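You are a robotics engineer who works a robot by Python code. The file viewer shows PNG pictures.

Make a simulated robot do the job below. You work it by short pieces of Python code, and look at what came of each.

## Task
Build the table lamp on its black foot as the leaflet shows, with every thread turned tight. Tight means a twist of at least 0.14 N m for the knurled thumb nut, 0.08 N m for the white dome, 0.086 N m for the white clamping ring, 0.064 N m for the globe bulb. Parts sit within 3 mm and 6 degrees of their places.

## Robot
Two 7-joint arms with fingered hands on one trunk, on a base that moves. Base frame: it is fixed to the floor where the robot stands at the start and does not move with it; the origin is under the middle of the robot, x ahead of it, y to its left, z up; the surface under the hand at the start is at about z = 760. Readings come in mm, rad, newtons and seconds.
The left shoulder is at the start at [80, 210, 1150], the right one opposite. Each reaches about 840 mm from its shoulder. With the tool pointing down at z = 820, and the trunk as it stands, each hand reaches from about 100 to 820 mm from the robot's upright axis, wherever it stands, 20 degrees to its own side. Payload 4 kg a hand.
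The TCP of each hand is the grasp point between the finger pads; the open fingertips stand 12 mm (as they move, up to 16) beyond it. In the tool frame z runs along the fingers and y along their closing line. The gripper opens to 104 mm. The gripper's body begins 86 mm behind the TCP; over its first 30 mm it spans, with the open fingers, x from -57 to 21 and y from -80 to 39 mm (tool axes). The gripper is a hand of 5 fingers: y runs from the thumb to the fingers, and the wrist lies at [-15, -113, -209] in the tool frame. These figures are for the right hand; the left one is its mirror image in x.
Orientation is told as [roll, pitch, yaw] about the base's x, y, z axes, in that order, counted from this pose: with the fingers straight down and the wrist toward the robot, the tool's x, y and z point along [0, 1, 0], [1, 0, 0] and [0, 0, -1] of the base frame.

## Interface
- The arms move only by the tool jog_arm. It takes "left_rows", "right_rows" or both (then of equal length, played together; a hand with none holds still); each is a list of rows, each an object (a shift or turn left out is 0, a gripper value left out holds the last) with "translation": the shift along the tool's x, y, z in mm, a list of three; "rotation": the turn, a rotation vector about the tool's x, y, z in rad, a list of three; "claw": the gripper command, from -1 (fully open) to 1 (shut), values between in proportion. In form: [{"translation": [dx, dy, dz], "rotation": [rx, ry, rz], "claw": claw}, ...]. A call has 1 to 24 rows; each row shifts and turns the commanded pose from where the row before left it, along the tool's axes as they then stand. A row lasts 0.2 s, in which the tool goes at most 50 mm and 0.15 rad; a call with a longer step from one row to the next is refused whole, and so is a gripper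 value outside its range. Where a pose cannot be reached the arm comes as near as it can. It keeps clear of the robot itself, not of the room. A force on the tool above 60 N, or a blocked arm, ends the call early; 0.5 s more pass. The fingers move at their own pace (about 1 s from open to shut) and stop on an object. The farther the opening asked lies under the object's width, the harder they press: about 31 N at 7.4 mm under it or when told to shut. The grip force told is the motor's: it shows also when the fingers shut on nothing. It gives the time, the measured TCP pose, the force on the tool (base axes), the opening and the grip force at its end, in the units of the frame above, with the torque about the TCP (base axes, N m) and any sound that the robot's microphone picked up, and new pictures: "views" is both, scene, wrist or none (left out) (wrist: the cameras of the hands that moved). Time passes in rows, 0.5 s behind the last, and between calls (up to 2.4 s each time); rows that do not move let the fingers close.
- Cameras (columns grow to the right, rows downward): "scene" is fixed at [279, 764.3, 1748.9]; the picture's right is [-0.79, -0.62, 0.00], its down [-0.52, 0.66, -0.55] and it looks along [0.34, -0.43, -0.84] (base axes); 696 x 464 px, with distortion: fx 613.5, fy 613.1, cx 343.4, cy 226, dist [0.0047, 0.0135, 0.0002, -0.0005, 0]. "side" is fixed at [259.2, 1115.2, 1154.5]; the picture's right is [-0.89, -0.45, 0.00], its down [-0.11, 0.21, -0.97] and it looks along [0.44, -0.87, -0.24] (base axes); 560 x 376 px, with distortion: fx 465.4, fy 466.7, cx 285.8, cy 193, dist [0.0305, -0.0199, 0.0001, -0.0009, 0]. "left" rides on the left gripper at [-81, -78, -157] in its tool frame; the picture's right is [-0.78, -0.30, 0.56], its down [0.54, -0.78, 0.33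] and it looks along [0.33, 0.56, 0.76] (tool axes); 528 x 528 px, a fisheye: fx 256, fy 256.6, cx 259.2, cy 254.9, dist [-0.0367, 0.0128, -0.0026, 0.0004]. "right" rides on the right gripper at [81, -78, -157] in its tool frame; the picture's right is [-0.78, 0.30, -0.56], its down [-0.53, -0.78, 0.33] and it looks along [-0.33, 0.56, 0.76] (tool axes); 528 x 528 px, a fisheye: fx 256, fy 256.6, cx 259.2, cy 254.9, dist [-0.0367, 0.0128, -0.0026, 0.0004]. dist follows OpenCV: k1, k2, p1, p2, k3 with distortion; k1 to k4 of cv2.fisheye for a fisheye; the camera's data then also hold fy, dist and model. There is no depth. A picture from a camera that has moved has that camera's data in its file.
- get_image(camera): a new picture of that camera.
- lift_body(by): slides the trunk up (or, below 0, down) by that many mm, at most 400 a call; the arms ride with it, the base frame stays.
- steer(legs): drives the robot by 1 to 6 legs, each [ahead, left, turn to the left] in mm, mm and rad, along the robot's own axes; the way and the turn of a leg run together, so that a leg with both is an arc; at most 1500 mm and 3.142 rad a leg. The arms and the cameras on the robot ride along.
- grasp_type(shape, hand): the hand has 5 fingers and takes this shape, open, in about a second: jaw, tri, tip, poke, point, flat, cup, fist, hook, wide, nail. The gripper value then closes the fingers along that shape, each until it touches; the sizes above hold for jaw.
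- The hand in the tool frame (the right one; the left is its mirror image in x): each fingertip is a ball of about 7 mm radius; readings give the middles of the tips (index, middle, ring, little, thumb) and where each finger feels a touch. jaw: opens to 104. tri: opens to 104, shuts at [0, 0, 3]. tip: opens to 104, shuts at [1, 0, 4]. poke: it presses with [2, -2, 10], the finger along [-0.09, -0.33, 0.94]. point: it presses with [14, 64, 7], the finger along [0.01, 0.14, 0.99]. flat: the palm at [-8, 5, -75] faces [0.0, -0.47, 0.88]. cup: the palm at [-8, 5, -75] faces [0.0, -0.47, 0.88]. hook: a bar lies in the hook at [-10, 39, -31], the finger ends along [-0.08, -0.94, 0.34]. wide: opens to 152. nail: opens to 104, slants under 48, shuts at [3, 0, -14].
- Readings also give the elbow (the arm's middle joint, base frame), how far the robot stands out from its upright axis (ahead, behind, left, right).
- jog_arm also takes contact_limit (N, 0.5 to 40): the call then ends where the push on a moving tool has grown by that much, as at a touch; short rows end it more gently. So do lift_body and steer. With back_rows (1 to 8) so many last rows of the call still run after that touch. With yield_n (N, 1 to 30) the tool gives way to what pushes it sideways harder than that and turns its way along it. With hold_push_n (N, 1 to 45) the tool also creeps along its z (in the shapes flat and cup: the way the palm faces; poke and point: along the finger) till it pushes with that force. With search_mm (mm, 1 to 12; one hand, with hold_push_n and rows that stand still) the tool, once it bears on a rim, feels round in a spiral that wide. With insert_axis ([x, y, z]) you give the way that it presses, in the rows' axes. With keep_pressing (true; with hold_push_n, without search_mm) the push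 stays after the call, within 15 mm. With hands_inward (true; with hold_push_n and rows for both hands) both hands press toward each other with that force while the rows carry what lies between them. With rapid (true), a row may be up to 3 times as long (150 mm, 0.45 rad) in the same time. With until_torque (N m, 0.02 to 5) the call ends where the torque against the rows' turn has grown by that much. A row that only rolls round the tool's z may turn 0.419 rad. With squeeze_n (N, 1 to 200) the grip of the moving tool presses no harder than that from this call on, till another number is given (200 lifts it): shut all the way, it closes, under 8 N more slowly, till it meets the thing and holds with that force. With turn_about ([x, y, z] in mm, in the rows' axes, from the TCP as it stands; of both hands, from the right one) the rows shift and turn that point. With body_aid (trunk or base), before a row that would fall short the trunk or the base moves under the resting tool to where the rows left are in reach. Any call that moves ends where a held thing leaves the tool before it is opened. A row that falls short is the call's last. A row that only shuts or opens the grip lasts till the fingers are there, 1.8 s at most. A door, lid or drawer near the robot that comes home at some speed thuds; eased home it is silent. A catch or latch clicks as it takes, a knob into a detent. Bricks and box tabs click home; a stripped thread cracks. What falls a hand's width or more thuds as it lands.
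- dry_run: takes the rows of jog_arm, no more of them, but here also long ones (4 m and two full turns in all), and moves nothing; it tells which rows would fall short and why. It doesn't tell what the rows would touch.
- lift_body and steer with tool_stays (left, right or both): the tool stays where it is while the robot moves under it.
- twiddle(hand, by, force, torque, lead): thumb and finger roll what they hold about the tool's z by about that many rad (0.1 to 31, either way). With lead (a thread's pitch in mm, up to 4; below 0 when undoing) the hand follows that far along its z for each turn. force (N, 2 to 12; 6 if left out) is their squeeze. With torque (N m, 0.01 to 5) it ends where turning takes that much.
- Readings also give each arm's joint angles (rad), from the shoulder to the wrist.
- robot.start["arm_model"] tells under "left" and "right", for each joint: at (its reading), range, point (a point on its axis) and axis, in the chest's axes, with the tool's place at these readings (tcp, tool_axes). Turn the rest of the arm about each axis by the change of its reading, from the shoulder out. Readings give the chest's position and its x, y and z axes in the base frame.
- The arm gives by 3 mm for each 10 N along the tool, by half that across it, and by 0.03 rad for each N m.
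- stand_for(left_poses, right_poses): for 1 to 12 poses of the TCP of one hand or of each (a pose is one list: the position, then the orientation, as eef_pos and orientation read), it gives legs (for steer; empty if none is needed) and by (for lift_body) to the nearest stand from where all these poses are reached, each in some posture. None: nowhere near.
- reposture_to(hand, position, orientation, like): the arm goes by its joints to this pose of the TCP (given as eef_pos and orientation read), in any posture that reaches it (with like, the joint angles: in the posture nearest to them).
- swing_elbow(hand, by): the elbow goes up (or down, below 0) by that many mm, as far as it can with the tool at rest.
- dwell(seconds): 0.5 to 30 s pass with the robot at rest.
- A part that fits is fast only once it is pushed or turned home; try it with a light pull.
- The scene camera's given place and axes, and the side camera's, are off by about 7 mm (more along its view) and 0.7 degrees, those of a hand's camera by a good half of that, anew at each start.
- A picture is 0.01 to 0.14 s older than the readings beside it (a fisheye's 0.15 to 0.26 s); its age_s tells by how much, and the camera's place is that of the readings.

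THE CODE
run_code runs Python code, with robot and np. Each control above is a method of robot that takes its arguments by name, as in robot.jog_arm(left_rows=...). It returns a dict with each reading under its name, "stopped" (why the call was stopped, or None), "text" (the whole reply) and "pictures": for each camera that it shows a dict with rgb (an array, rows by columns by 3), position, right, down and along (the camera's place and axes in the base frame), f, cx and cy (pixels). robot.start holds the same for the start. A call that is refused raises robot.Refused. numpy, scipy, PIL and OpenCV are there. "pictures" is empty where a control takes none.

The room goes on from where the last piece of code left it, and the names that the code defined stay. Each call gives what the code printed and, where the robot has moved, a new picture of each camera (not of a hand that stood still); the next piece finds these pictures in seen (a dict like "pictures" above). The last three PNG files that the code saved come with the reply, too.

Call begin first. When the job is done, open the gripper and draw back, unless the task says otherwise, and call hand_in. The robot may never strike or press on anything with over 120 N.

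Request:
begin()

```text
The code runs in /workdir/runs/start0.
time: 0.0
left_eef_pos: [368.6, 356.3, 995.0]
left_orientation: [-0.002, 0.002, 0.0]
left_ft_force: [0.3, 0.1, 0.5]
left_ft_torque: [-0.02, -0.01, 0.01]
left_opening: 103.9
left_gripper_force: 0.1
left_shape: jaw
left_fingertips: [[-6.7, 58.2, 3.1], [10.9, 59.4, 3.6], [28.3, 59.9, -0.1], [42.7, 56.5, -19.3], [0.5, -58.4, 2.0]]
left_joint angles: [1.304, 0.838, -0.614, 2.185, 0.988, -2.012, 0.117]
left_elbow: [123.4, 416.6, 934.4]
right_eef_pos: [462.6, -4.4, 1075.8]
right_orientation: [-0.003, 0.001, 0.0]
right_ft_force: [-0.8, 0.0, 0.3]
right_ft_torque: [0.01, 0.03, 0.03]
right_opening: 103.5
right_gripper_force: 0.1
right_shape: jaw
right_fingertips: [[6.1, 58.7, 2.7], [-10.9, 59.5, 3.8], [-27.9, 59.3, 0.0], [-43.1, 56.9, -18.8], [-0.4, -58.8, 2.7]]
right_joint angles: [-0.984, 1.164, 0.45, 1.749, -0.909, -2.012, -0.087]
right_elbow: [221.8, 18.1, 1013.4]
trunk travel left (down, up): [-525.0, 315.0]
robot x, y, heading: [-2.0, -1.0, -0.001]
stands out: [539.0, 270.0, 492.0, 298.0]
chest position: [2.6, 1.2, 1150.2]
chest axes: [[1.0, 0.0, -0.002], [0.0, 1.0, -0.0016], [0.002, 0.0016, 1.0]]
at 0 s; pictures: scene, right, left, side
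```

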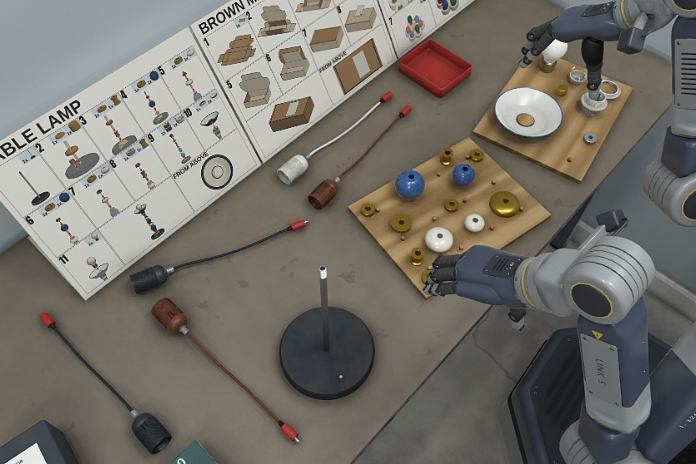

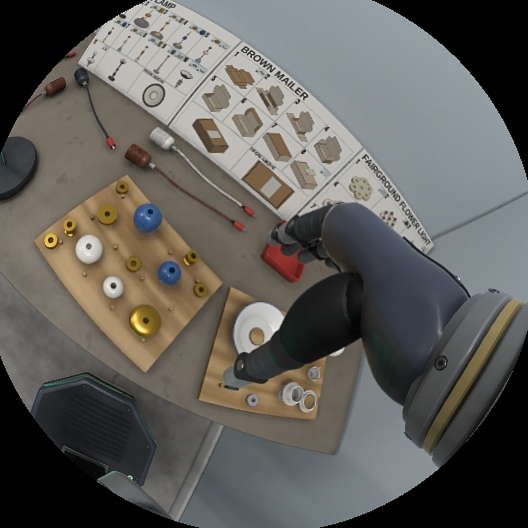

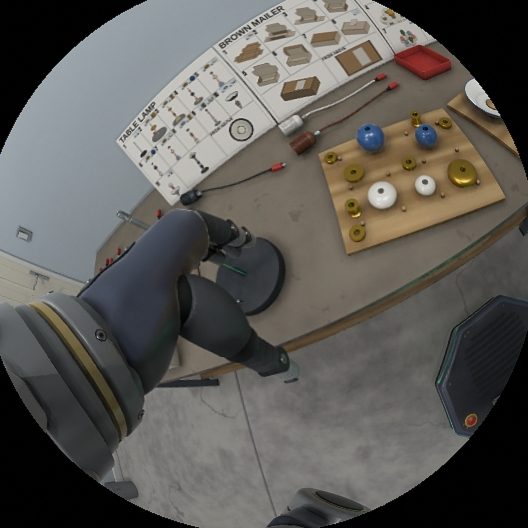

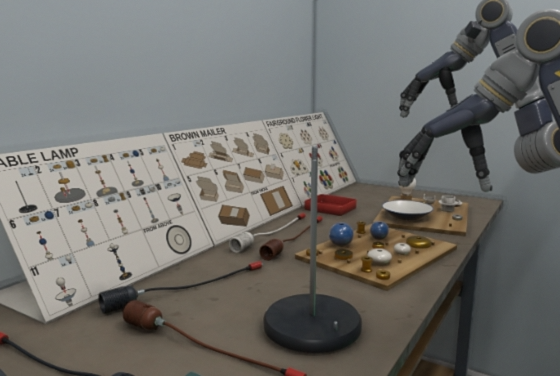

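```python
import numpy as np, cv2, json, os
from PIL import Image
print(robot.start.keys())
for k,v in robot.start['pictures'].items():
    print(k,{a:(b if a!='rgb' else b.shape) for a,b in v.items()})
print(robot.start['arm_model'])
def crop(img,box,scale,name):
    im=Image.fromarray(img).crop(box)
    im=im.resize((int(im.width*scale),int(im.height*scale)),Image.LANCZOS)
    im.save(name)
P0=robot.start['pictures']
crop(P0['scene']['rgb'],(0,20,280,310),4,'a.png')
crop(P0['side']['rgb'],(0,120,220,330),5,'b.png')
crop(P0['scene']['rgb'],(340,20,660,310),4,'c.png')
print(os.getcwd())
```

```text
dict_keys(['stopped', 'text', 'time', 'left_eef_pos', 'left_orientation', 'left_ft_force', 'left_ft_torque', 'left_opening', 'left_gripper_force', 'left_shape', 'left_fingertips', 'left_joint angles', 'left_elbow', 'right_eef_pos', 'right_orientation', 'right_ft_force', 'right_ft_torque', 'right_opening', 'right_gripper_force', 'right_shape', 'right_fingertips', 'right_joint angles', 'right_elbow', 'trunk travel left (down, up)', 'robot x, y, heading', 'stands out', 'chest position', 'chest axes', 'pictures', 'arm_model'])
scene {'position': array([ 279. ,  764.3, 1748.9]), 'right': array([-0.7851, -0.6194,  0.    ]), 'down': array([-0.5189,  0.6577, -0.5461]), 'along': array([ 0.3382, -0.4287, -0.8377]), 'f': 613.5, 'cx': 343.4, 'cy': 226.0, 'fy': 613.1, 'dist': array([ 0.0047,  0.0135,  0.0002, -0.0005,  0.    ]), 'model': 'radial', 'age_s': 0.109, 'rgb': (464, 696, 3)}
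right {'position': array([ 385.2,   78.2, 1232.3]), 'right': array([ 0.2969, -0.7756,  0.557 ]), 'down': array([-0.7781, -0.5347, -0.3298]), 'along': array([ 0.5536, -0.3354, -0.7622]), 'f': 256.0, 'cx': 259.2, 'cy': 254.9, 'fy': 256.6, 'dist': array([-0.0367,  0.0128, -0.0026,  0.0004]), 'model': 'fisheye', 'age_s': 0.211, 'rgb': (528, 528, 3)}
left {'position': array([ 288.2,  274.4, 1152.9]), 'right': array([-0.2956, -0.7771, -0.5555]), 'down': array([-0.7773,  0.5338, -0.3332]), 'along': array([ 0.5554,  0.3333, -0.7618]), 'f': 256.0, 'cx': 259.2, 'cy': 254.9, 'fy': 256.6, 'dist': array([-0.0367,  0.0128, -0.0026,  0.0004]), 'model': 'fisheye', 'age_s': 0.216, 'rgb': (528, 528, 3)}
side {'position': array([ 259.2, 1115.2, 1154.5]), 'right': array([-0.8923, -0.4515,  0.    ]), 'down': array([-0.1088,  0.215 , -0.9705]), 'along': array([ 0.4382, -0.866 , -0.2409]), 'f': 465.4, 'cx': 285.8, 'cy': 193.0, 'fy': 466.7, 'dist': array([ 0.0305, -0.0199,  0.0001, -0.0009,  0.    ]), 'model': 'radial', 'age_s': 0.108, 'rgb': (376, 560, 3)}
{'left': {'at': [1.30341, 0.83741, -0.61383, 2.18515, 0.98821, -2.01271, 0.11694], 'range': [[-1.8675, 1.8675], [-1.15192, 2.16421], [-2.56563, 2.56563], [0.03491, 2.56563], [-2.86234, 2.86234], [-2.00713, 2.00713], [-3.00197, 3.00197]], 'point': [[77.6, 208.0, 70.6], [77.7, 208.2, 0.6], [95.5, 272.7, -59.5], [123.0, 415.9, -212.0], [155.6, 389.6, -123.3], [248.9, 367.6, 56.8], [291.2, 367.8, 1.0]], 'axis': [[-0.002, -0.0016, 1.0], [0.9645, -0.2642, 0.0015], [-0.1976, -0.7175, 0.6679], [0.6874, -0.5872, -0.4274], [-0.4571, 0.1075, -0.8829], [-0.0931, -0.993, -0.0727], [-0.6041, -0.0017, 0.7969]], 'slides': [False, False, False, False, False, False, False], 'tcp': [362.9, 353.1, -152.2], 'tool_axes': [[0.0001, 1.0, 0.0022], [1.0, -0.0001, 0.0028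], [0.0028, 0.0022, -1.0]]}, 'right': {'at': [-0.98454, 1.16413, 0.45012, 1.7483, -0.90914, -2.01271, -0.08814], 'range': [[-1.8675, 1.8675], [-1.15192, 2.16421], [-2.56563, 2.56563], [0.03491, 2.56563], [-2.86234, 2.86234], [-2.00713, 2.00713], [-3.00197, 3.00197]], 'point': [[77.6, -212.0, 69.9], [77.7, -211.8, -0.1], [123.5, -142.9, -35.5], [219.3, 16.8, -134.6], [251.3, -6.3, -44.9], [345.0, -22.9, 135.6], [387.3, -22.8, 79.8]], 'axis': [[0.002, 0.0016, -1.0], [0.833, -0.5533, 0.0008], [0.509, 0.7657, -0.3933], [0.6556, -0.6409, -0.3993], [0.4591, -0.0815, 0.8846], [-0.0701, -0.996, -0.0554], [0.6041, 0.0018, -0.7969]], 'slides': [False, False, False, False, False, False, False], 'tcp': [459.1, -7.5, -73.3], 'tool_axes': [[0.0, 1.0, 0.0022], [1.0, 0.0, 0.0029], [0.0029, 0.0022, -1.0]]}}
/workdir/runs/start0
at 0 s; pictures: a.png, b.png, c.png
```

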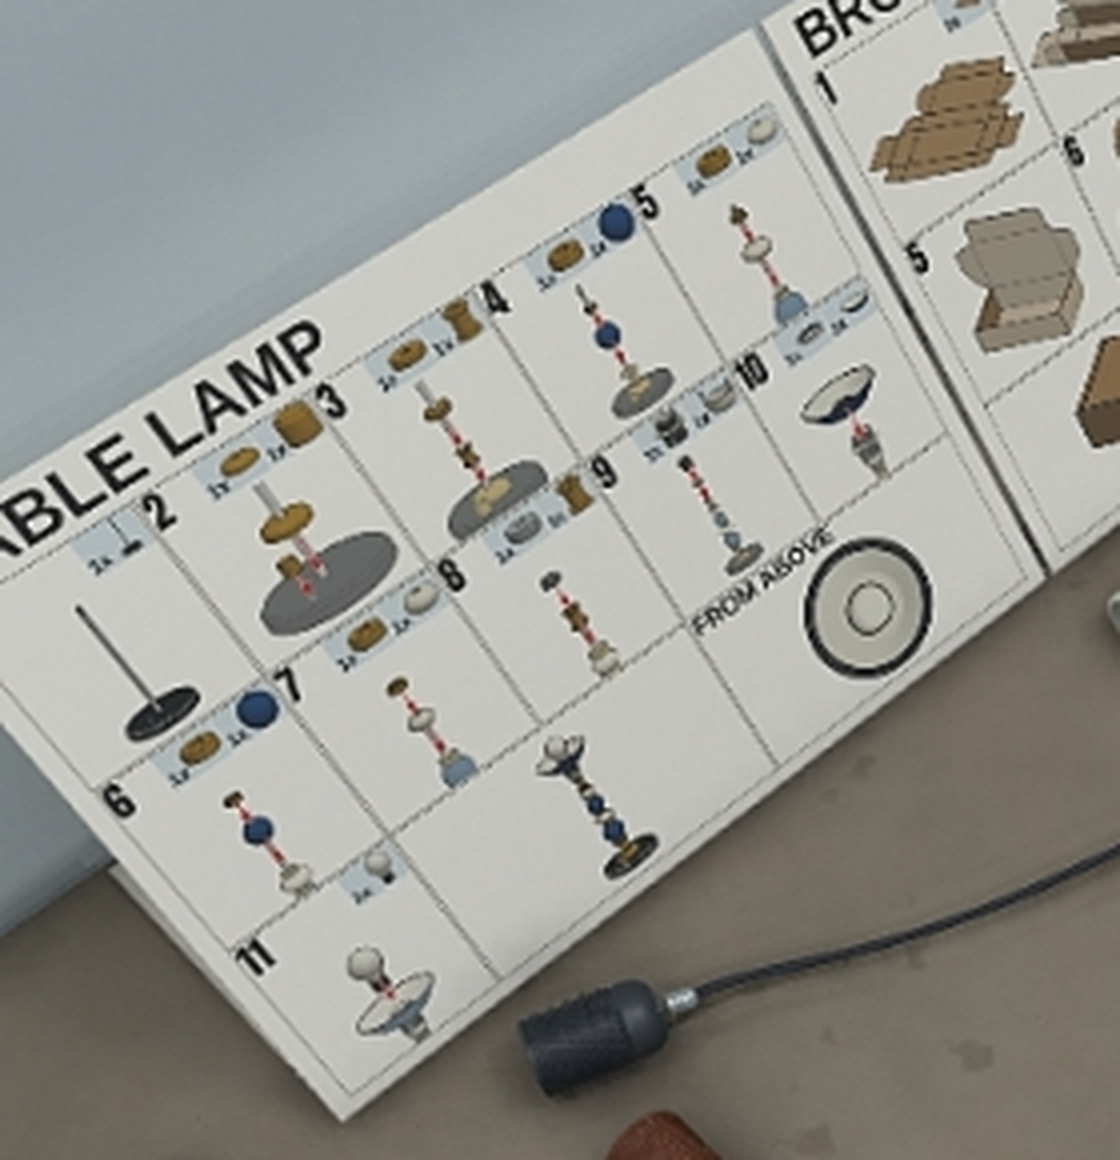

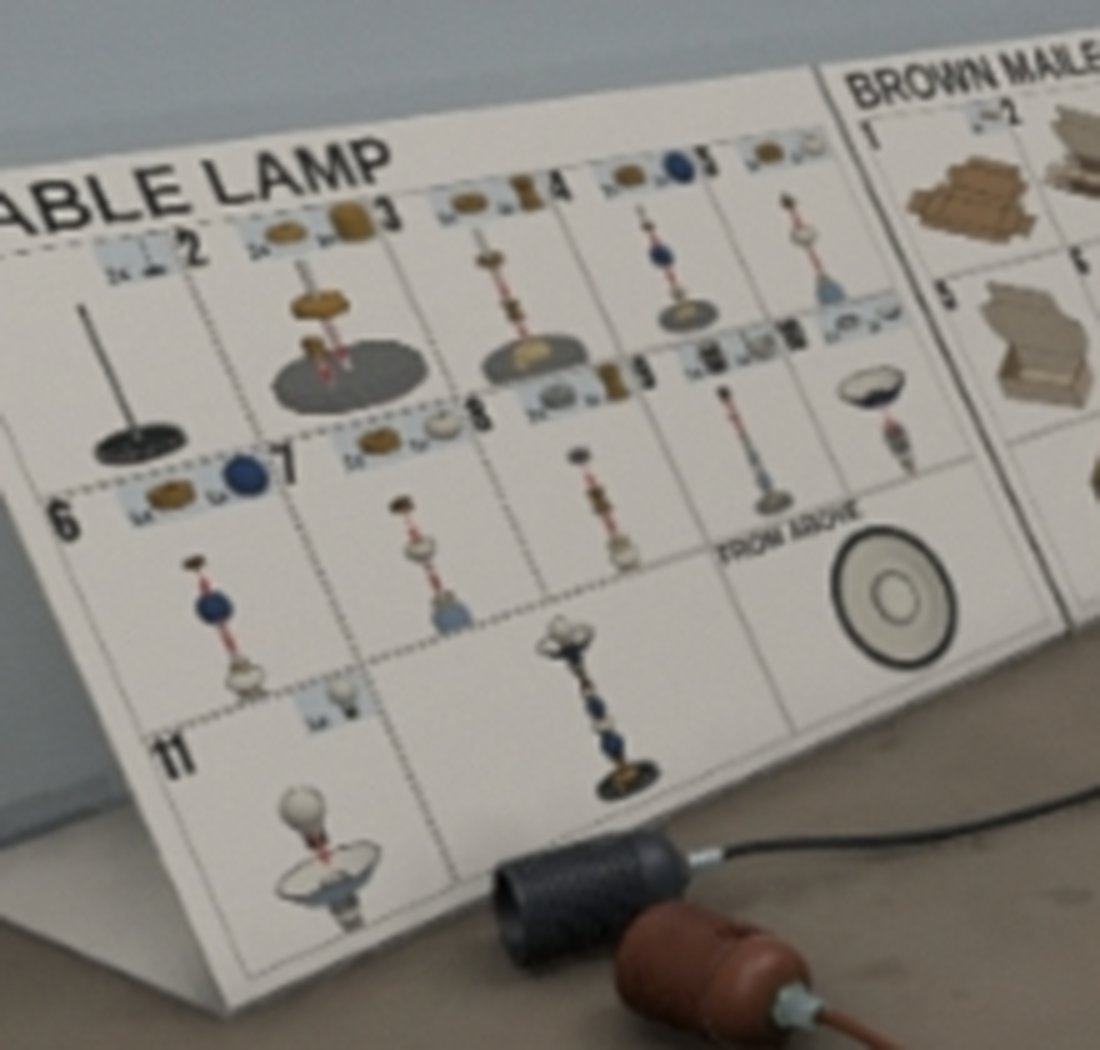

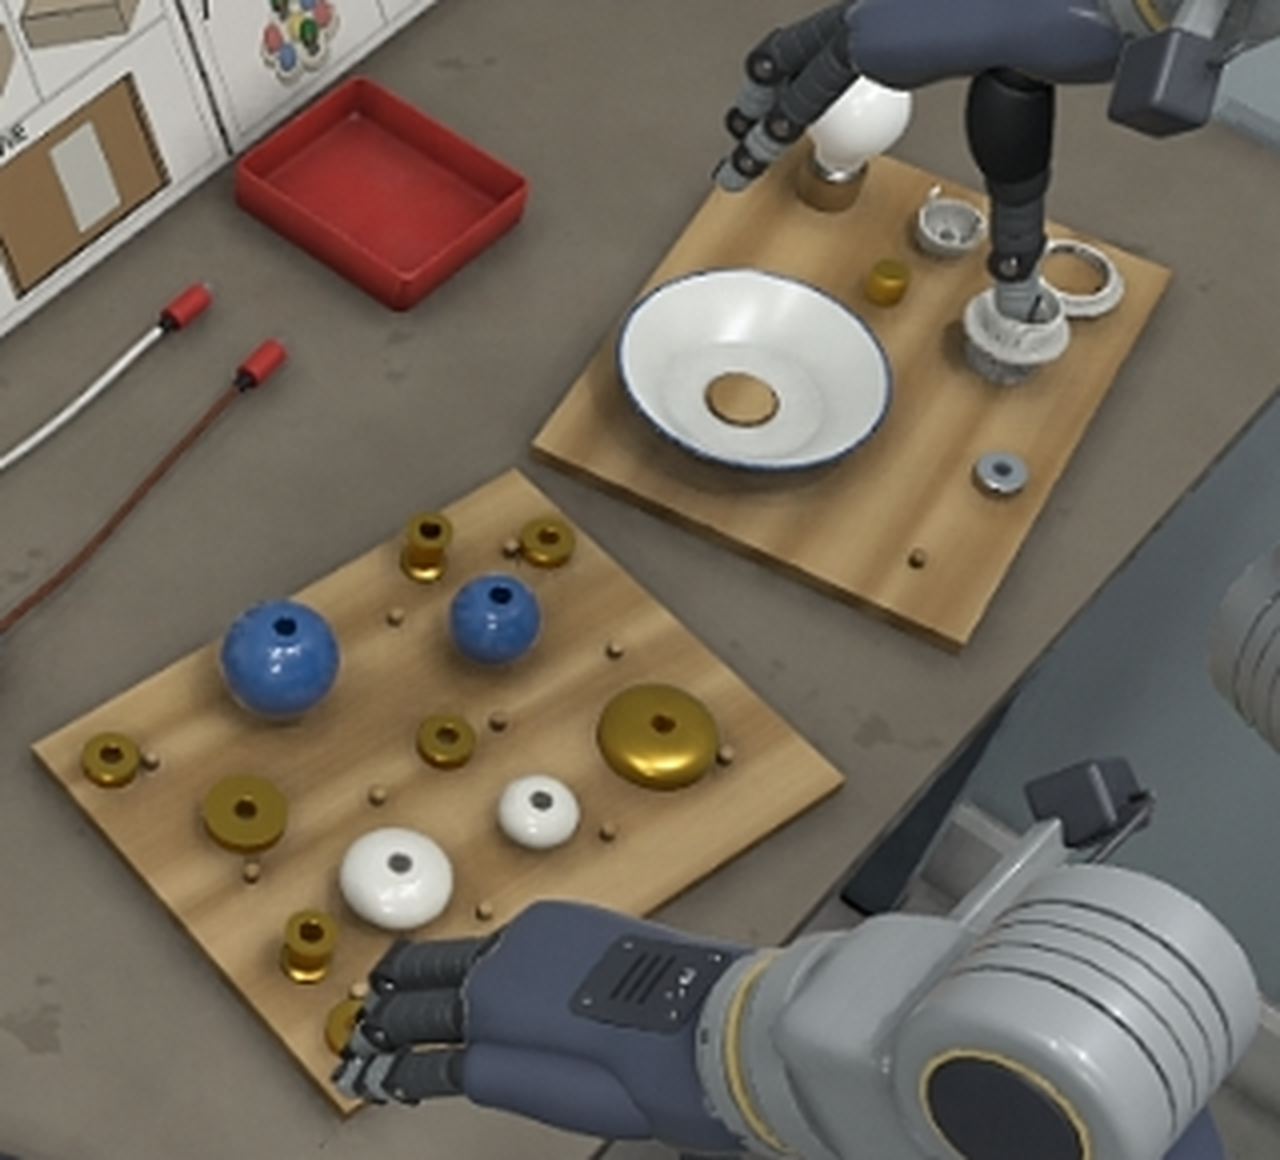

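```python
lib = r'''
import numpy as np, cv2, pickle
from PIL import Image, ImageDraw
from scipy.spatial.transform import Rotation as Rot
from scipy.optimize import least_squares
np.set_printoptions(precision=3,suppress=True,linewidth=160)
R0=np.array([[0,1,0],[1,0,0],[0,0,-1.]]).T
def rpy2R(o): return Rot.from_euler('xyz',o).as_matrix()@R0
def R2rpy(R): return Rot.from_matrix(R@R0.T).as_euler('xyz')
def A(*a): return np.array(a,float)
def camR(c):
    M=np.array([c['right'],c['down'],c['along']],float)
    u,s,vt=np.linalg.svd(M); return u@vt
def Kmat(c): return np.array([[c['f'],0,c['cx']],[0,c['fy'],c['cy']],[0,0,1.]])
def proj(c,P):
    P=np.atleast_2d(np.array(P,float)); q=(P-c['position'])@camR(c).T
    if c['model']=='fisheye':
        r=np.hypot(q[:,0],q[:,1]); th=np.arctan2(r,q[:,2]); k=c['dist']
        td=th*(1+k[0]*th**2+k[1]*th**4+k[2]*th**6+k[3]*th**8); s=td/np.maximum(r,1e-9)
        return np.c_[c['cx']+c['f']*q[:,0]*s,c['cy']+c['fy']*q[:,1]*s]
    x=q[:,0]/q[:,2]; y=q[:,1]/q[:,2]; k1,k2,p1,p2,k3=c['dist']; r2=x*x+y*y
    d=1+k1*r2+k2*r2**2+k3*r2**3
    return np.c_[c['cx']+c['f']*(x*d+2*p1*x*y+p2*(r2+2*x*x)),c['cy']+c['fy']*(y*d+p1*(r2+2*y*y)+2*p2*x*y)]
def rays(c,uv):
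    uv=np.atleast_2d(np.array(uv,float))
    if c['model']=='fisheye':
        x=(uv[:,0]-c['cx'])/c['f']; y=(uv[:,1]-c['cy'])/c['fy']; td=np.hypot(x,y); th=td.copy(); k=c['dist']
        for i in range(20): th=td/(1+k[0]*th**2+k[1]*th**4+k[2]*th**6+k[3]*th**8)
        s=np.sin(th)/np.maximum(td,1e-12); d=np.c_[x*s,y*s,np.cos(th)]
    else:
        p=cv2.undistortPoints(uv.reshape(-1,1,2),Kmat(c),np.array(c['dist'])).reshape(-1,2)
        d=np.c_[p,np.ones(len(p))]; d/=np.linalg.norm(d,axis=1)[:,None]
    return d@camR(c)
def onz(c,uv,z):
    d=rays(c,uv); t=(z-c['position'][2])/d[:,2]; P=c['position']+d*t[:,None]
    return P[0] if np.ndim(uv)==1 else P
def tri(obs):
    M=np.zeros((3,3)); b=np.zeros(3)
    for c,uv in obs:
        d=rays(c,uv)[0]; Q=np.eye(3)-np.outer(d,d); M+=Q; b+=Q@c['position']
    P=np.linalg.solve(M,b)
    return P,[np.round(proj(c,P)[0]-uv,1) for c,uv in obs]
def crop(img,box,scale,name=None):
    if isinstance(img,dict): img=img['rgb']
    im=Image.fromarray(img).crop(box)
    im=im.resize((int(im.width*scale),int(im.height*scale)),Image.LANCZOS)
    if name: im.save(name)
    return im
def sample(c,P,shape):
    uv=proj(c,P).astype(np.float32)
    return cv2.remap(c['rgb'],uv[:,0].reshape(shape),uv[:,1].reshape(shape),cv2.INTER_CUBIC)
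def ortho(c,center,ex,ey,w,h,s,name=None,grid=None):
    # plane through center, ex to the right, ey downward; w,h mm; s px/mm
    W=int(w*s);H=int(h*s); u,v=np.meshgrid((np.arange(W)-W/2)/s,(np.arange(H)-H/2)/s)
    P=np.array(center,float)+u.reshape(-1,1)*np.array(ex,float)+v.reshape(-1,1)*np.array(ey,float)
    im=sample(c,P,(H,W))
    if grid:
        im=im.copy(); ov=im.copy()
        for g in np.arange(-int(w/2/grid),int(w/2/grid)+1)*grid:
            cv2.line(ov,(int(W/2+g*s),0),(int(W/2+g*s),H),(255,0,0) if g==0 else (0,255,255),1)
        for g in np.arange(-int(h/2/grid),int(h/2/grid)+1)*grid:
            cv2.line(ov,(0,int(H/2+g*s)),(W,int(H/2+g*s)),(255,0,0) if g==0 else (0,255,255),1)
        im=cv2.addWeighted(im,0.65,ov,0.35,0)
    if name: Image.fromarray(im).save(name)
    return im
def top(c,center,w,h,s,name=None,grid=None):
    return ortho(c,center,[0,-1,0],[-1,0,0],w,h,s,name,grid)
def look(c,center,w,h,s,name=None,grid=None):
    # virtual view facing the camera, upright
    d=np.array(center,float)-c['position']; d/=np.linalg.norm(d)
    ex=np.cross(d,[0,0,1.]); ex/=np.linalg.norm(ex); ey=np.cross(d,ex)
    return ortho(c,center,ex,ey,w,h,s,name,grid)
def vert(c,center,w,h,s,name=None,grid=None):
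    d=np.array(center,float)-c['position']; d[2]=0; d/=np.linalg.norm(d)
    ex=np.cross(d,[0,0,1.]); return ortho(c,center,ex,[0,0,-1],w,h,s,name,grid)
def tile(ims,name,cols=None):
    ims=[np.array(i) for i in ims]; cols=cols or len(ims)
    H=max(i.shape[0] for i in ims);W=max(i.shape[1] for i in ims); rows=-(-len(ims)//cols)
    o=np.zeros((rows*(H+4),cols*(W+4),3),np.uint8)
    for k,i in enumerate(ims):
        r,c=divmod(k,cols); o[r*(H+4):r*(H+4)+i.shape[0],c*(W+4):c*(W+4)+i.shape[1]]=i
    Image.fromarray(o).save(name)
'''
open('lib.py','w').write(lib); exec(lib)
sc,sd,L,Rr=P0['scene'],P0['side'],P0['left'],P0['right']
print('rod top',tri([(sc,(323,269)),(sd,(315,146)),(L,(119,213))]))
print('big blue',tri([(sc,(410,185)),(sd,(341,235)),(L,(370,138)),(Rr,(148,218))]))
print('small blue',tri([(sc,(464,175)),(sd,(379,230)),(L,(426,136)),(Rr,(170,272))]))
print('pin',tri([(sc,(341,377)),(sd,(336,323))]))
print('leaflet BL',tri([(sc,(86,300)),(sd,(46,323)),(L,(172,205)),(Rr,(79,63))]))
print('leaflet BR',tri([(sc,(261,165)),(sd,(214,246)),(L,(277,122)),(Rr,(168,126))]))
print('leaflet TR',tri([(sc,(189,26)),(sd,(163,133)),(L,(214,50)),(Rr,(241,42))]))
print('bowl',onz(sc,(525,120),775), 'nut',onz(sc,(590,137),780), 'bulb',onz(sc,(555,50),850))
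top(sc,[520,200,765],1300,800,1,'a.png',100)
```

```text
rod top (array([ 536.34 ,  476.284, 1054.442]), [array([2.1, 0.6]), array([-1.8, -0. ]), array([-0.3, -0.1])])
big blue (array([618.983, 128.968, 799.721]), [array([-0.9,  1.6]), array([-2.5, -2.4]), array([2.6, 0.2]), array([-1.2,  1.4])])
small blue (array([553.406,  39.458, 794.128]), [array([-1.6,  1.2]), array([-2.6, -1.8]), array([2.8, 0.1]), array([-1.6,  1.9])])
pin (array([486.535, 502.219, 788.286]), [array([2. , 0.9]), array([-2.3, -0.5])])
leaflet BL (array([932.087, 668.688, 766.201]), [array([0.5, 2.4]), array([-2. , -3.8]), array([0.4, 0.1]), array([0.1, 0.9])])
leaflet BR (array([895.771, 251.486, 768.435]), [array([0.6, 1.2]), array([-2.3, -3. ]), array([1.3, 1. ]), array([-0.3,  0.8])])
leaflet TR (array([1041.332,  238.953, 1023.405]), [array([0.6, 5.9]), array([-1.8, -0.4]), array([-0.5, -3.6]), array([-0.3,  1. ])])
bowl [ 535.226 -186.506  775.   ] nut [ 404.352 -223.049  780.   ] bulb [ 564.686 -332.189  850.   ]
at 0 s; pictures: a.png
```

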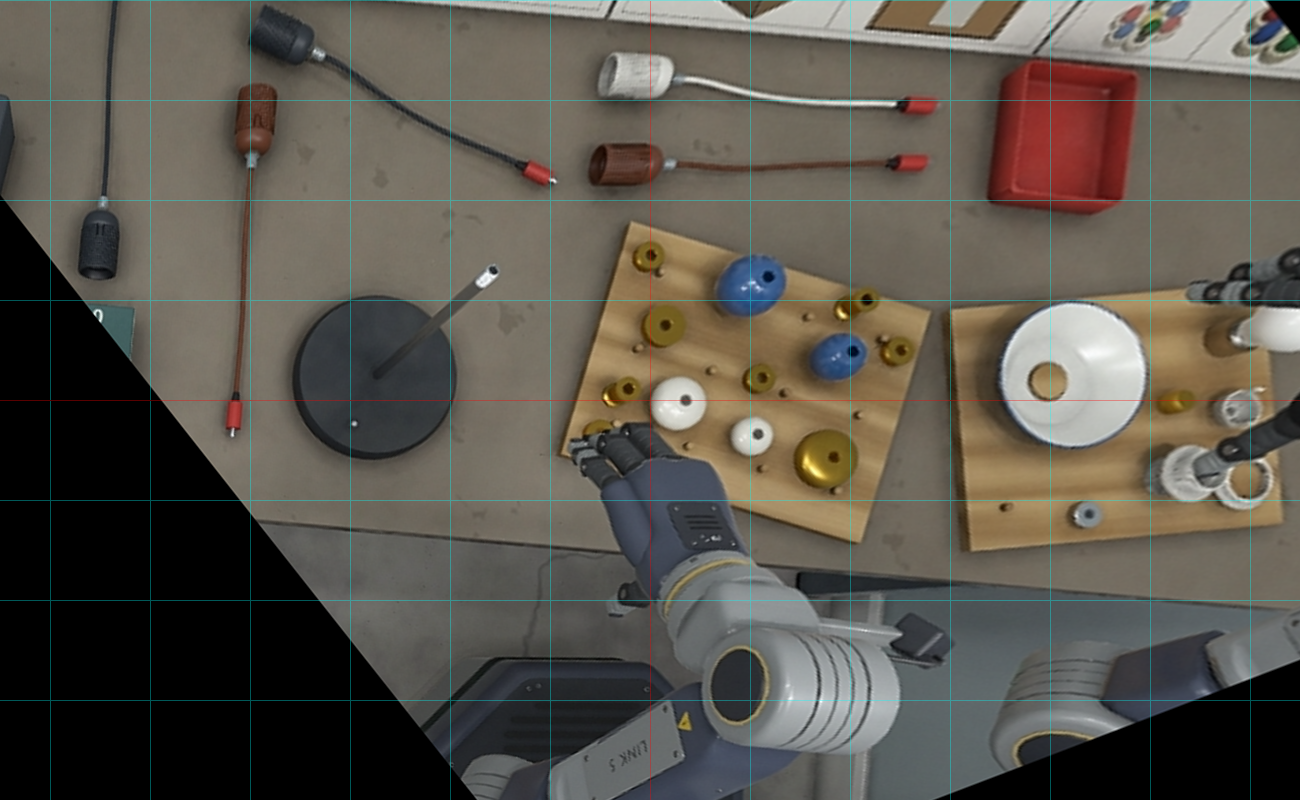

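```python
lib2 = r'''
S={'r':robot.start}
LOG=[]
def upd(r):
    if 'left_eef_pos' in r: S['r']=r
    return r
def pos(h): return np.array(S['r'][h+'_eef_pos'],float)
def ori(h): return rpy2R(S['r'][h+'_orientation'])
def force(h): return np.array(S['r'][h+'_ft_force'],float)
def tips(h): return np.array(S['r'][h+'_fingertips'],float)
BASEKEYS=set(robot.start.keys())
def show(h,r=None,full=False):
    r=r or S['r']
    print(h,'t',r.get('time'),'pos',r[h+'_eef_pos'],'rpy',r[h+'_orientation'],'F',r[h+'_ft_force'],'T',r[h+'_ft_torque'],'open',r[h+'_opening'],'grip',r[h+'_gripper_force'],'stop',r['stopped'])
    ex={k:v for k,v in r.items() if k not in BASEKEYS}
    if ex: print('   ',ex)
    lines=[l for l in r['text'].split('\n') if l.split(':')[0] not in r]
    if lines: print('   >>',' | '.join(lines))
    if full: print('    tips',r[h+'_fingertips'],'q',r[h+'_joint angles'],'elbow',r[h+'_elbow'],'chest',r['chest position'])
def mkrows(p0,Ra,p1,Rb,step=40,rstep=0.13,n=None,claw=None):
    rv=Rot.from_matrix(Ra.T@Rb).as_rotvec(); d=np.array(p1,float)-p0
    n=n or max(1,int(np.ceil(max(np.linalg.norm(d)/step,np.linalg.norm(rv)/rstep))))
    rows=[];R=Ra.copy()
    for i in range(n):
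        row={'translation':(R.T@(d/n)).tolist(),'rotation':(rv/n).tolist()}
        if claw is not None: row['claw']=float(claw)
        rows.append(row); R=R@Rot.from_rotvec(rv/n).as_matrix()
    return rows
def asR(h,R):
    if R is None: return ori(h)
    R=np.array(R,float)
    return rpy2R(R) if R.shape==(3,) else R
def jog(h,rows,quiet=False,**kw):
    r=upd(robot.jog_arm(**{h+'_rows':rows},**kw))
    if not quiet or r['stopped']: show(h,r)
    return r
def move(h,p=None,R=None,step=40,rstep=0.13,n=None,claw=None,quiet=False,**kw):
    p=pos(h) if p is None else np.array(p,float); R=asR(h,R)
    rows=mkrows(pos(h),ori(h),p,R,step,rstep,n,claw)
    while len(rows)>24:
        r=jog(h,rows[:24],True,**kw); rows=rows[24:]
        if r['stopped']: return r
    return jog(h,rows,quiet,**kw)
def rel(h,d,step=40,n=None,claw=None,quiet=False,**kw):
    R=ori(h); rows=mkrows(np.zeros(3),R,np.array(d,float),R,step,0.1,n,claw)
    return jog(h,rows,quiet,**kw)
def dry(h,p,R=None,step=40):
    rows=mkrows(pos(h),ori(h),np.array(p,float),asR(h,R),step)
    if len(rows)>24: rows=mkrows(pos(h),ori(h),np.array(p,float),asR(h,R),n=24)
    r=robot.dry_run(**{h+'_rows':rows}); print(r['text']); return r
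def pic(cam):
    r=robot.get_image(camera=cam); c=dict(r['pictures'][cam])
    if cam in('left','right'):
        c['tp']=pos(cam); c['tR']=ori(cam); c['tips']=tips(cam)
    c['name']=cam; LOG.append(c); c['id']=len(LOG)-1
    return c
'''
open('lib2.py','w').write(lib2); exec(lib2)
dry('right',[400,-60,1120])
r=move('right',[400,-60,1120]); print(r['text'])
r=robot.get_image(camera='right'); print(r.keys(), r['text'])
```

```text
every row is in reach
right fingertips at the last pose, as now bent (base frame): [[457.0, -55.0, 1116.0], [458.0, -72.0, 1115.0], [458.0, -89.0, 1119.0], [456.0, -104.0, 1138.0], [340.0, -61.0, 1117.0]]
right t 1.2 pos [401.3, -60.0, 1117.2] rpy [-0.003, 0.001, 0.0] F [0.5, -0.3, -0.2] T [-0.02, 0.02, -0.02] open 103.8 grip 0.1 stop None
    {"right joints allow a turn about the tool's z of": [1.571, -0.524]}
time: 1.2
left_eef_pos: [368.9, 356.5, 994.8]
left_orientation: [-0.002, 0.004, 0.0]
left_ft_force: [-0.3, 0.6, -1.3]
left_ft_torque: [0.02, -0.04, 0.05]
left_opening: 103.9
left_gripper_force: 0.0
left_shape: jaw
left_fingertips: [[-6.7, 58.2, 3.1], [10.9, 59.4, 3.6], [28.3, 59.9, -0.1], [42.7, 56.5, -19.3], [0.5, -58.4, 2.0]]
left_joint angles: [1.302, 0.836, -0.614, 2.183, 0.986, -2.012, 0.115]
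left_elbow: [123.4, 416.6, 934.4]
right_eef_pos: [401.3, -60.0, 1117.2]
right_orientation: [-0.003, 0.001, 0.0]
right_ft_force: [0.5, -0.3, -0.2]
right_ft_torque: [-0.02, 0.02, -0.02]
right_opening: 103.8
right_gripper_force: 0.1
right_shape: jaw
right_fingertips: [[6.1, 58.7, 2.7], [-10.9, 59.5, 3.8], [-27.9, 59.3, 0.0], [-43.1, 56.9, -18.8], [-0.4, -58.8, 2.7]]
right_joint angles: [-1.178, 1.4, 0.586, 1.957, -1.326, -2.014, -0.482]
right_elbow: [181.9, 64.4, 1084.0]
right joints allow a turn about the tool's z of: [1.571, -0.524]
trunk travel left (down, up): [-525.0, 315.0]
robot x, y, heading: [-2.0, -1.0, -0.001]
stands out: [477.0, 270.0, 492.0, 293.0]
chest position: [2.5, 1.3, 1150.5]
chest axes: [[1.0, 0.0, -0.0019], [0.0, 1.0, -0.0016], [0.0019, 0.0016, 1.0]]
dict_keys(['stopped', 'text', 'taken', 'pictures']) taken
at 1 s; pictures: scene, right, side
```

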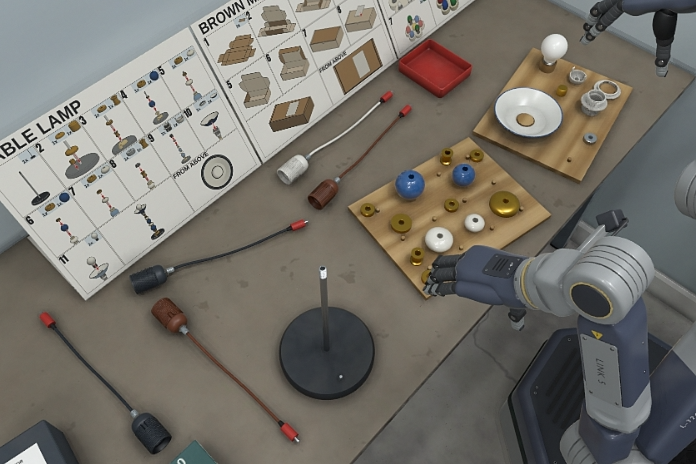

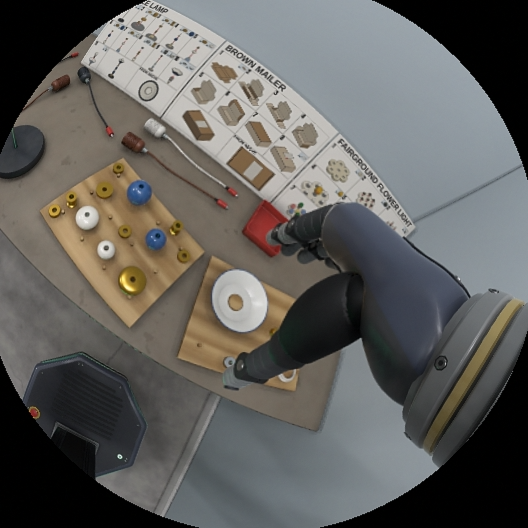

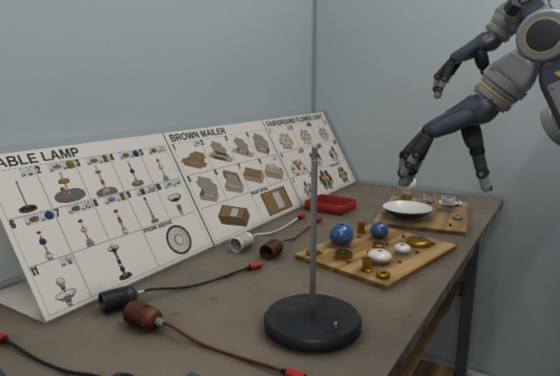

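```python
C0={'scene':pic('scene'),'side':pic('side')}
dry('right',[380,-380,940])
r=move('right',[380,-380,940]); show('right',full=True)
b2a=pic('right'); crop(b2a,(0,0,528,528),2,'a.png')
```

```text
every row is in reach
right fingertips at the last pose, as now bent (base frame): [[436.0, -374.0, 938.0], [437.0, -391.0, 937.0], [437.0, -408.0, 941.0], [435.0, -423.0, 960.0], [319.0, -380.0, 939.0]]
right t 4.4 pos [380.0, -382.1, 944.7] rpy [-0.003, 0.001, 0.0] F [0.2, 0.5, -0.6] T [0.02, -0.01, 0.02] open 103.8 grip 0.1 stop None
    {"right joints allow a turn about the tool's z of": [4.189, -1.571]}
right t 4.4 pos [380.0, -382.1, 944.7] rpy [-0.003, 0.001, 0.0] F [0.2, 0.5, -0.6] T [0.02, -0.01, 0.02] open 103.8 grip 0.1 stop None
    {"right joints allow a turn about the tool's z of": [4.189, -1.571]}
    tips [[6.1, 58.7, 2.7], [-10.9, 59.5, 3.8], [-27.9, 59.3, 0.0], [-43.1, 56.9, -18.8], [-0.4, -58.8, 2.7]] q [-0.257, 1.56, 1.55, 2.1, -0.942, -1.752, -1.777] elbow [366.3, -114.3, 1147.3] chest [2.4, 1.9, 1151.4]
at 4 s; pictures: scene, right, side, a.png
```

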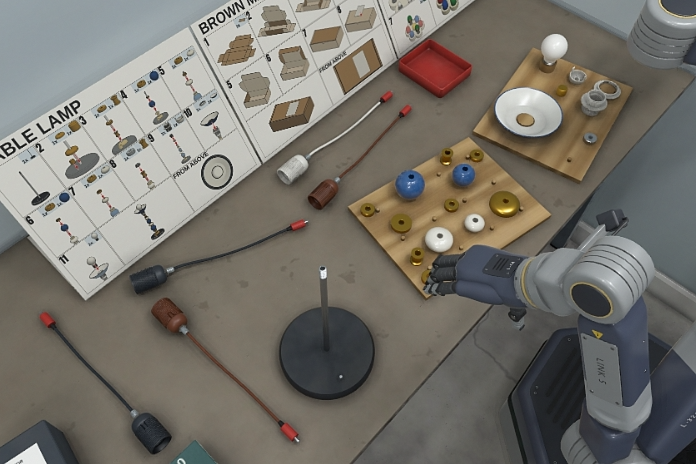

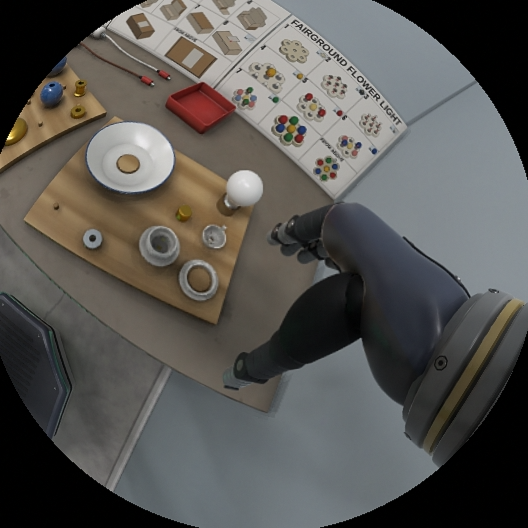

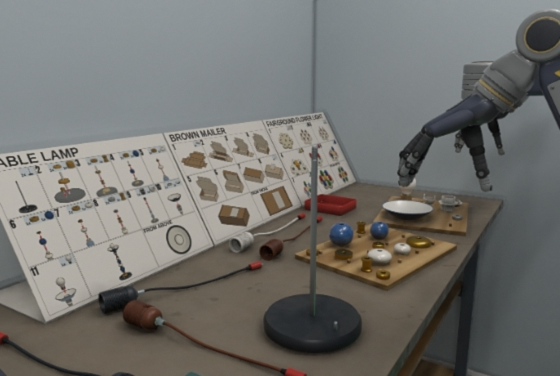

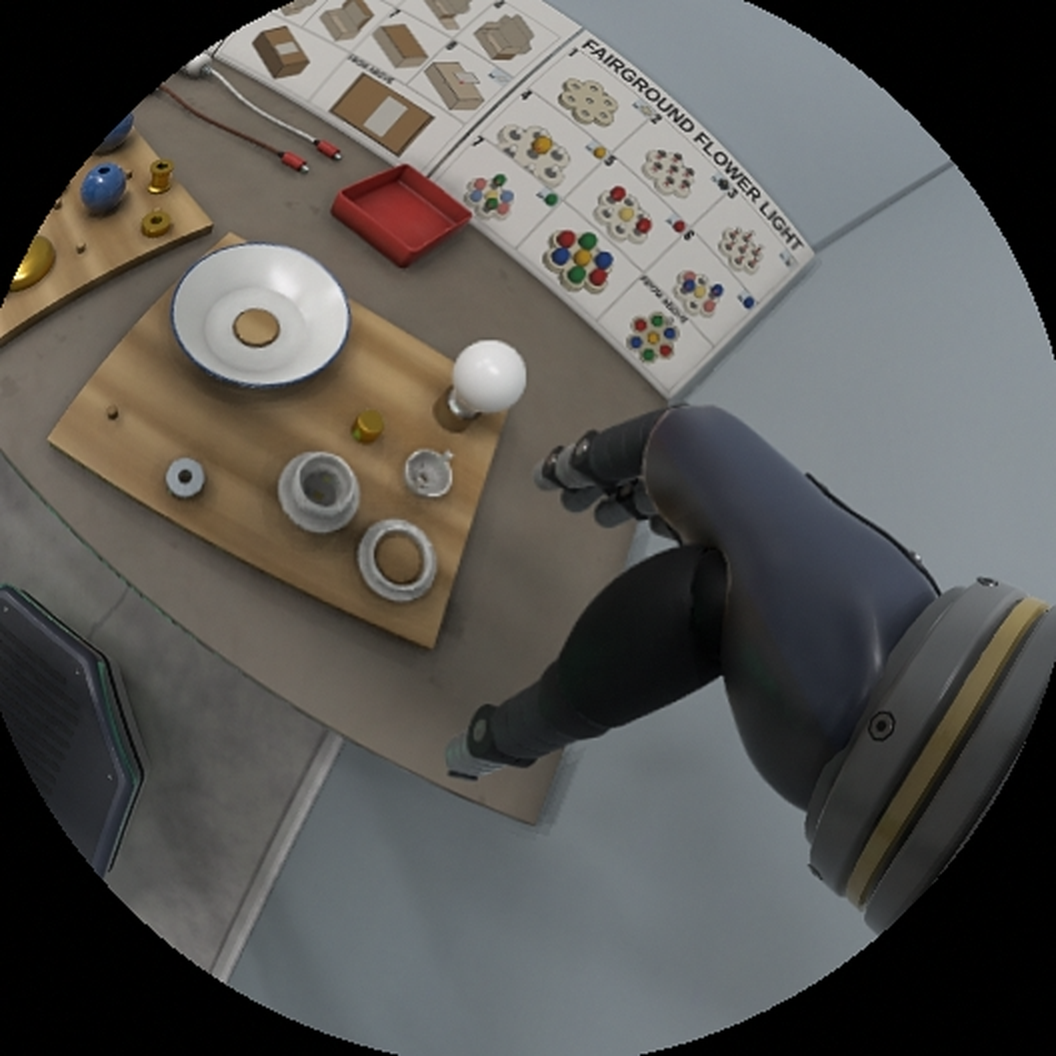

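```python
r=move('right',[430,-500,900]); r=move('right',[430,-500,815],step=25); show('right',full=True)
b2b=pic('right'); top(b2b,[490,-330,785],260,260,4,'a.png'); crop(b2b,(0,40,300,340),4,'b.png')
```

```text
right t 5.8 pos [427.5, -497.0, 898.7] rpy [-0.001, 0.001, 0.0] F [-0.4, -0.1, -0.3] T [0.0, -0.01, -0.03] open 103.8 grip 0.2 stop None
    {"right joints allow a turn about the tool's z of": [3.84, -1.92]}
right t 7.4 pos [428.9, -501.0, 811.2] rpy [-0.003, 0.001, 0.0] F [0.4, 0.8, -0.2] T [-0.01, 0.03, -0.05] open 103.8 grip 0.1 stop None
    {"right joints allow a turn about the tool's z of": [1.222, -2.094]}
right t 7.4 pos [428.9, -501.0, 811.2] rpy [-0.003, 0.001, 0.0] F [0.4, 0.8, -0.2] T [-0.01, 0.03, -0.05] open 103.8 grip 0.1 stop None
    {"right joints allow a turn about the tool's z of": [1.222, -2.094]}
    tips [[6.1, 58.7, 2.7], [-10.9, 59.5, 3.8], [-27.9, 59.3, 0.0], [-43.1, 56.9, -18.8], [-0.4, -58.8, 2.7]] q [0.126, 1.321, 1.785, 1.522, -0.682, -1.471, -1.808] elbow [370.0, -228.5, 1079.7] chest [2.6, -0.1, 1152.9]
at 7 s; pictures: scene, right, side, a.png, b.png
```

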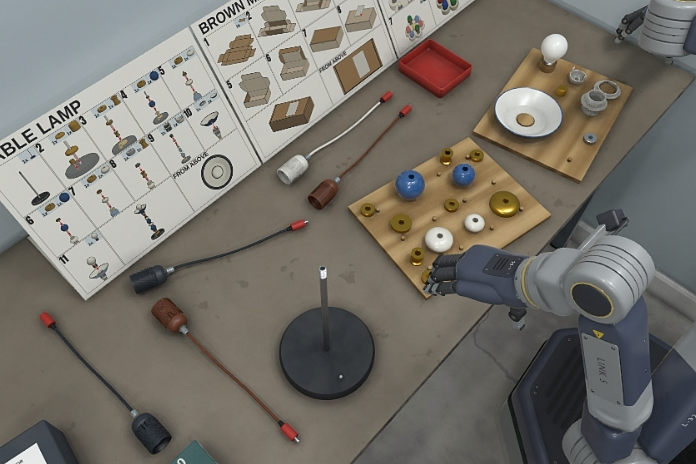

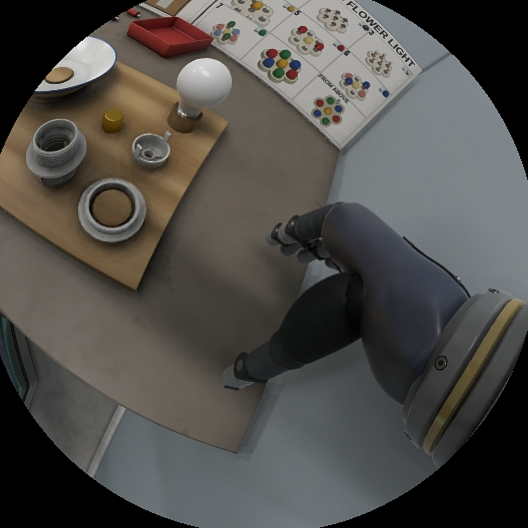

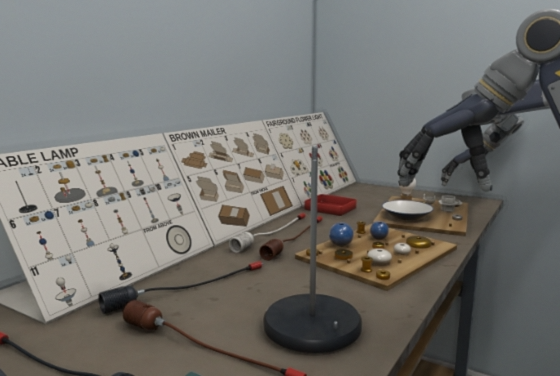

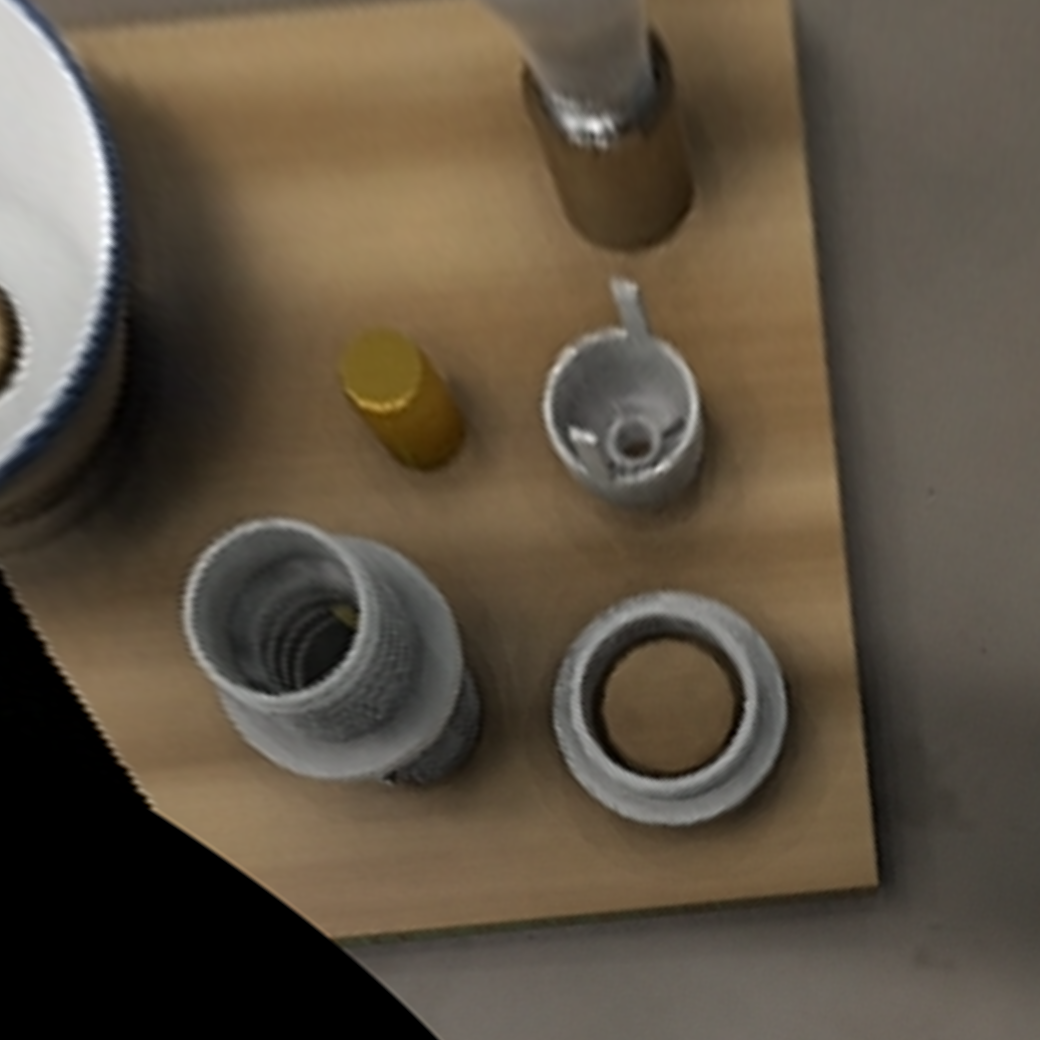

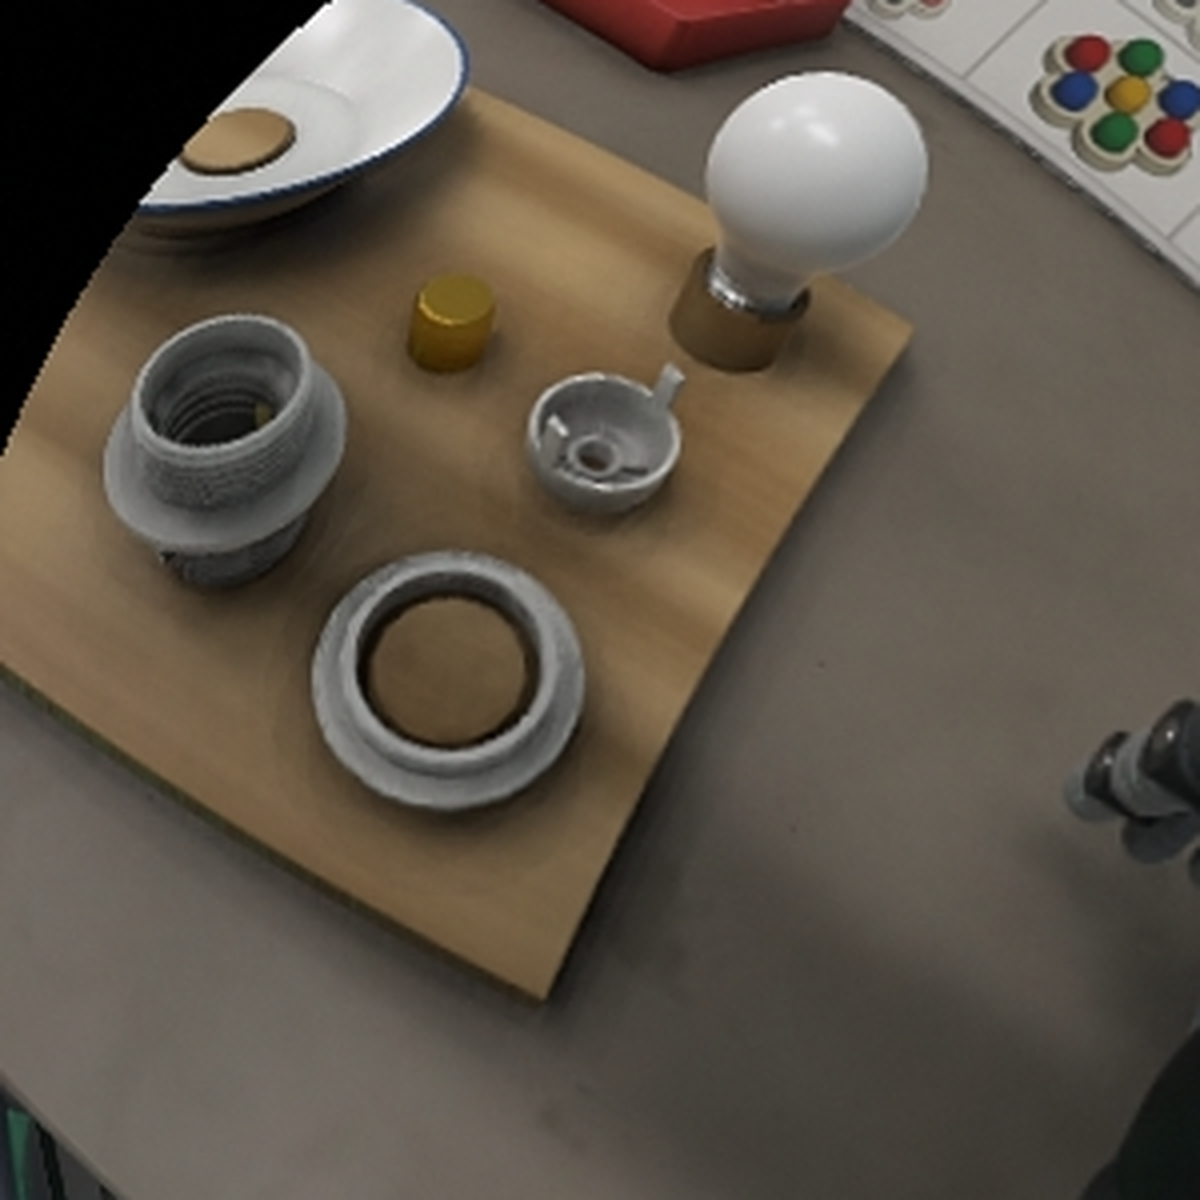

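```python
r=move('right',[430,-500,920],step=30,quiet=True)
r=move('right',[420,-390,900],[0,-0.35,0.0],step=30); show('right',full=True)
b2c=pic('right'); look(b2c,[460,-330,795],240,200,5,'a.png')
```

```text
right t 10.1 pos [421.4, -388.7, 897.2] rpy [0.002, -0.349, 0.003] F [0.2, 0.3, 0.8] T [0.03, 0.0, 0.04] open 103.8 grip 0.1 stop None
    {"right joints allow a turn about the tool's z of": [0.873, -1.222]}
right t 10.1 pos [421.4, -388.7, 897.2] rpy [0.002, -0.349, 0.003] F [0.2, 0.3, 0.8] T [0.03, 0.0, 0.04] open 103.8 grip 0.1 stop None
    {"right joints allow a turn about the tool's z of": [0.873, -1.222]}
    tips [[6.1, 58.7, 2.7], [-10.9, 59.5, 3.8], [-27.9, 59.3, 0.0], [-43.1, 56.9, -18.8], [-0.4, -58.8, 2.7]] q [-0.148, 1.508, 1.943, 2.08, -0.431, -1.738, -2.04] elbow [373.5, -145.1, 1136.5] chest [2.7, 0.2, 1147.7]
at 10 s; pictures: scene, right, side, a.png
```

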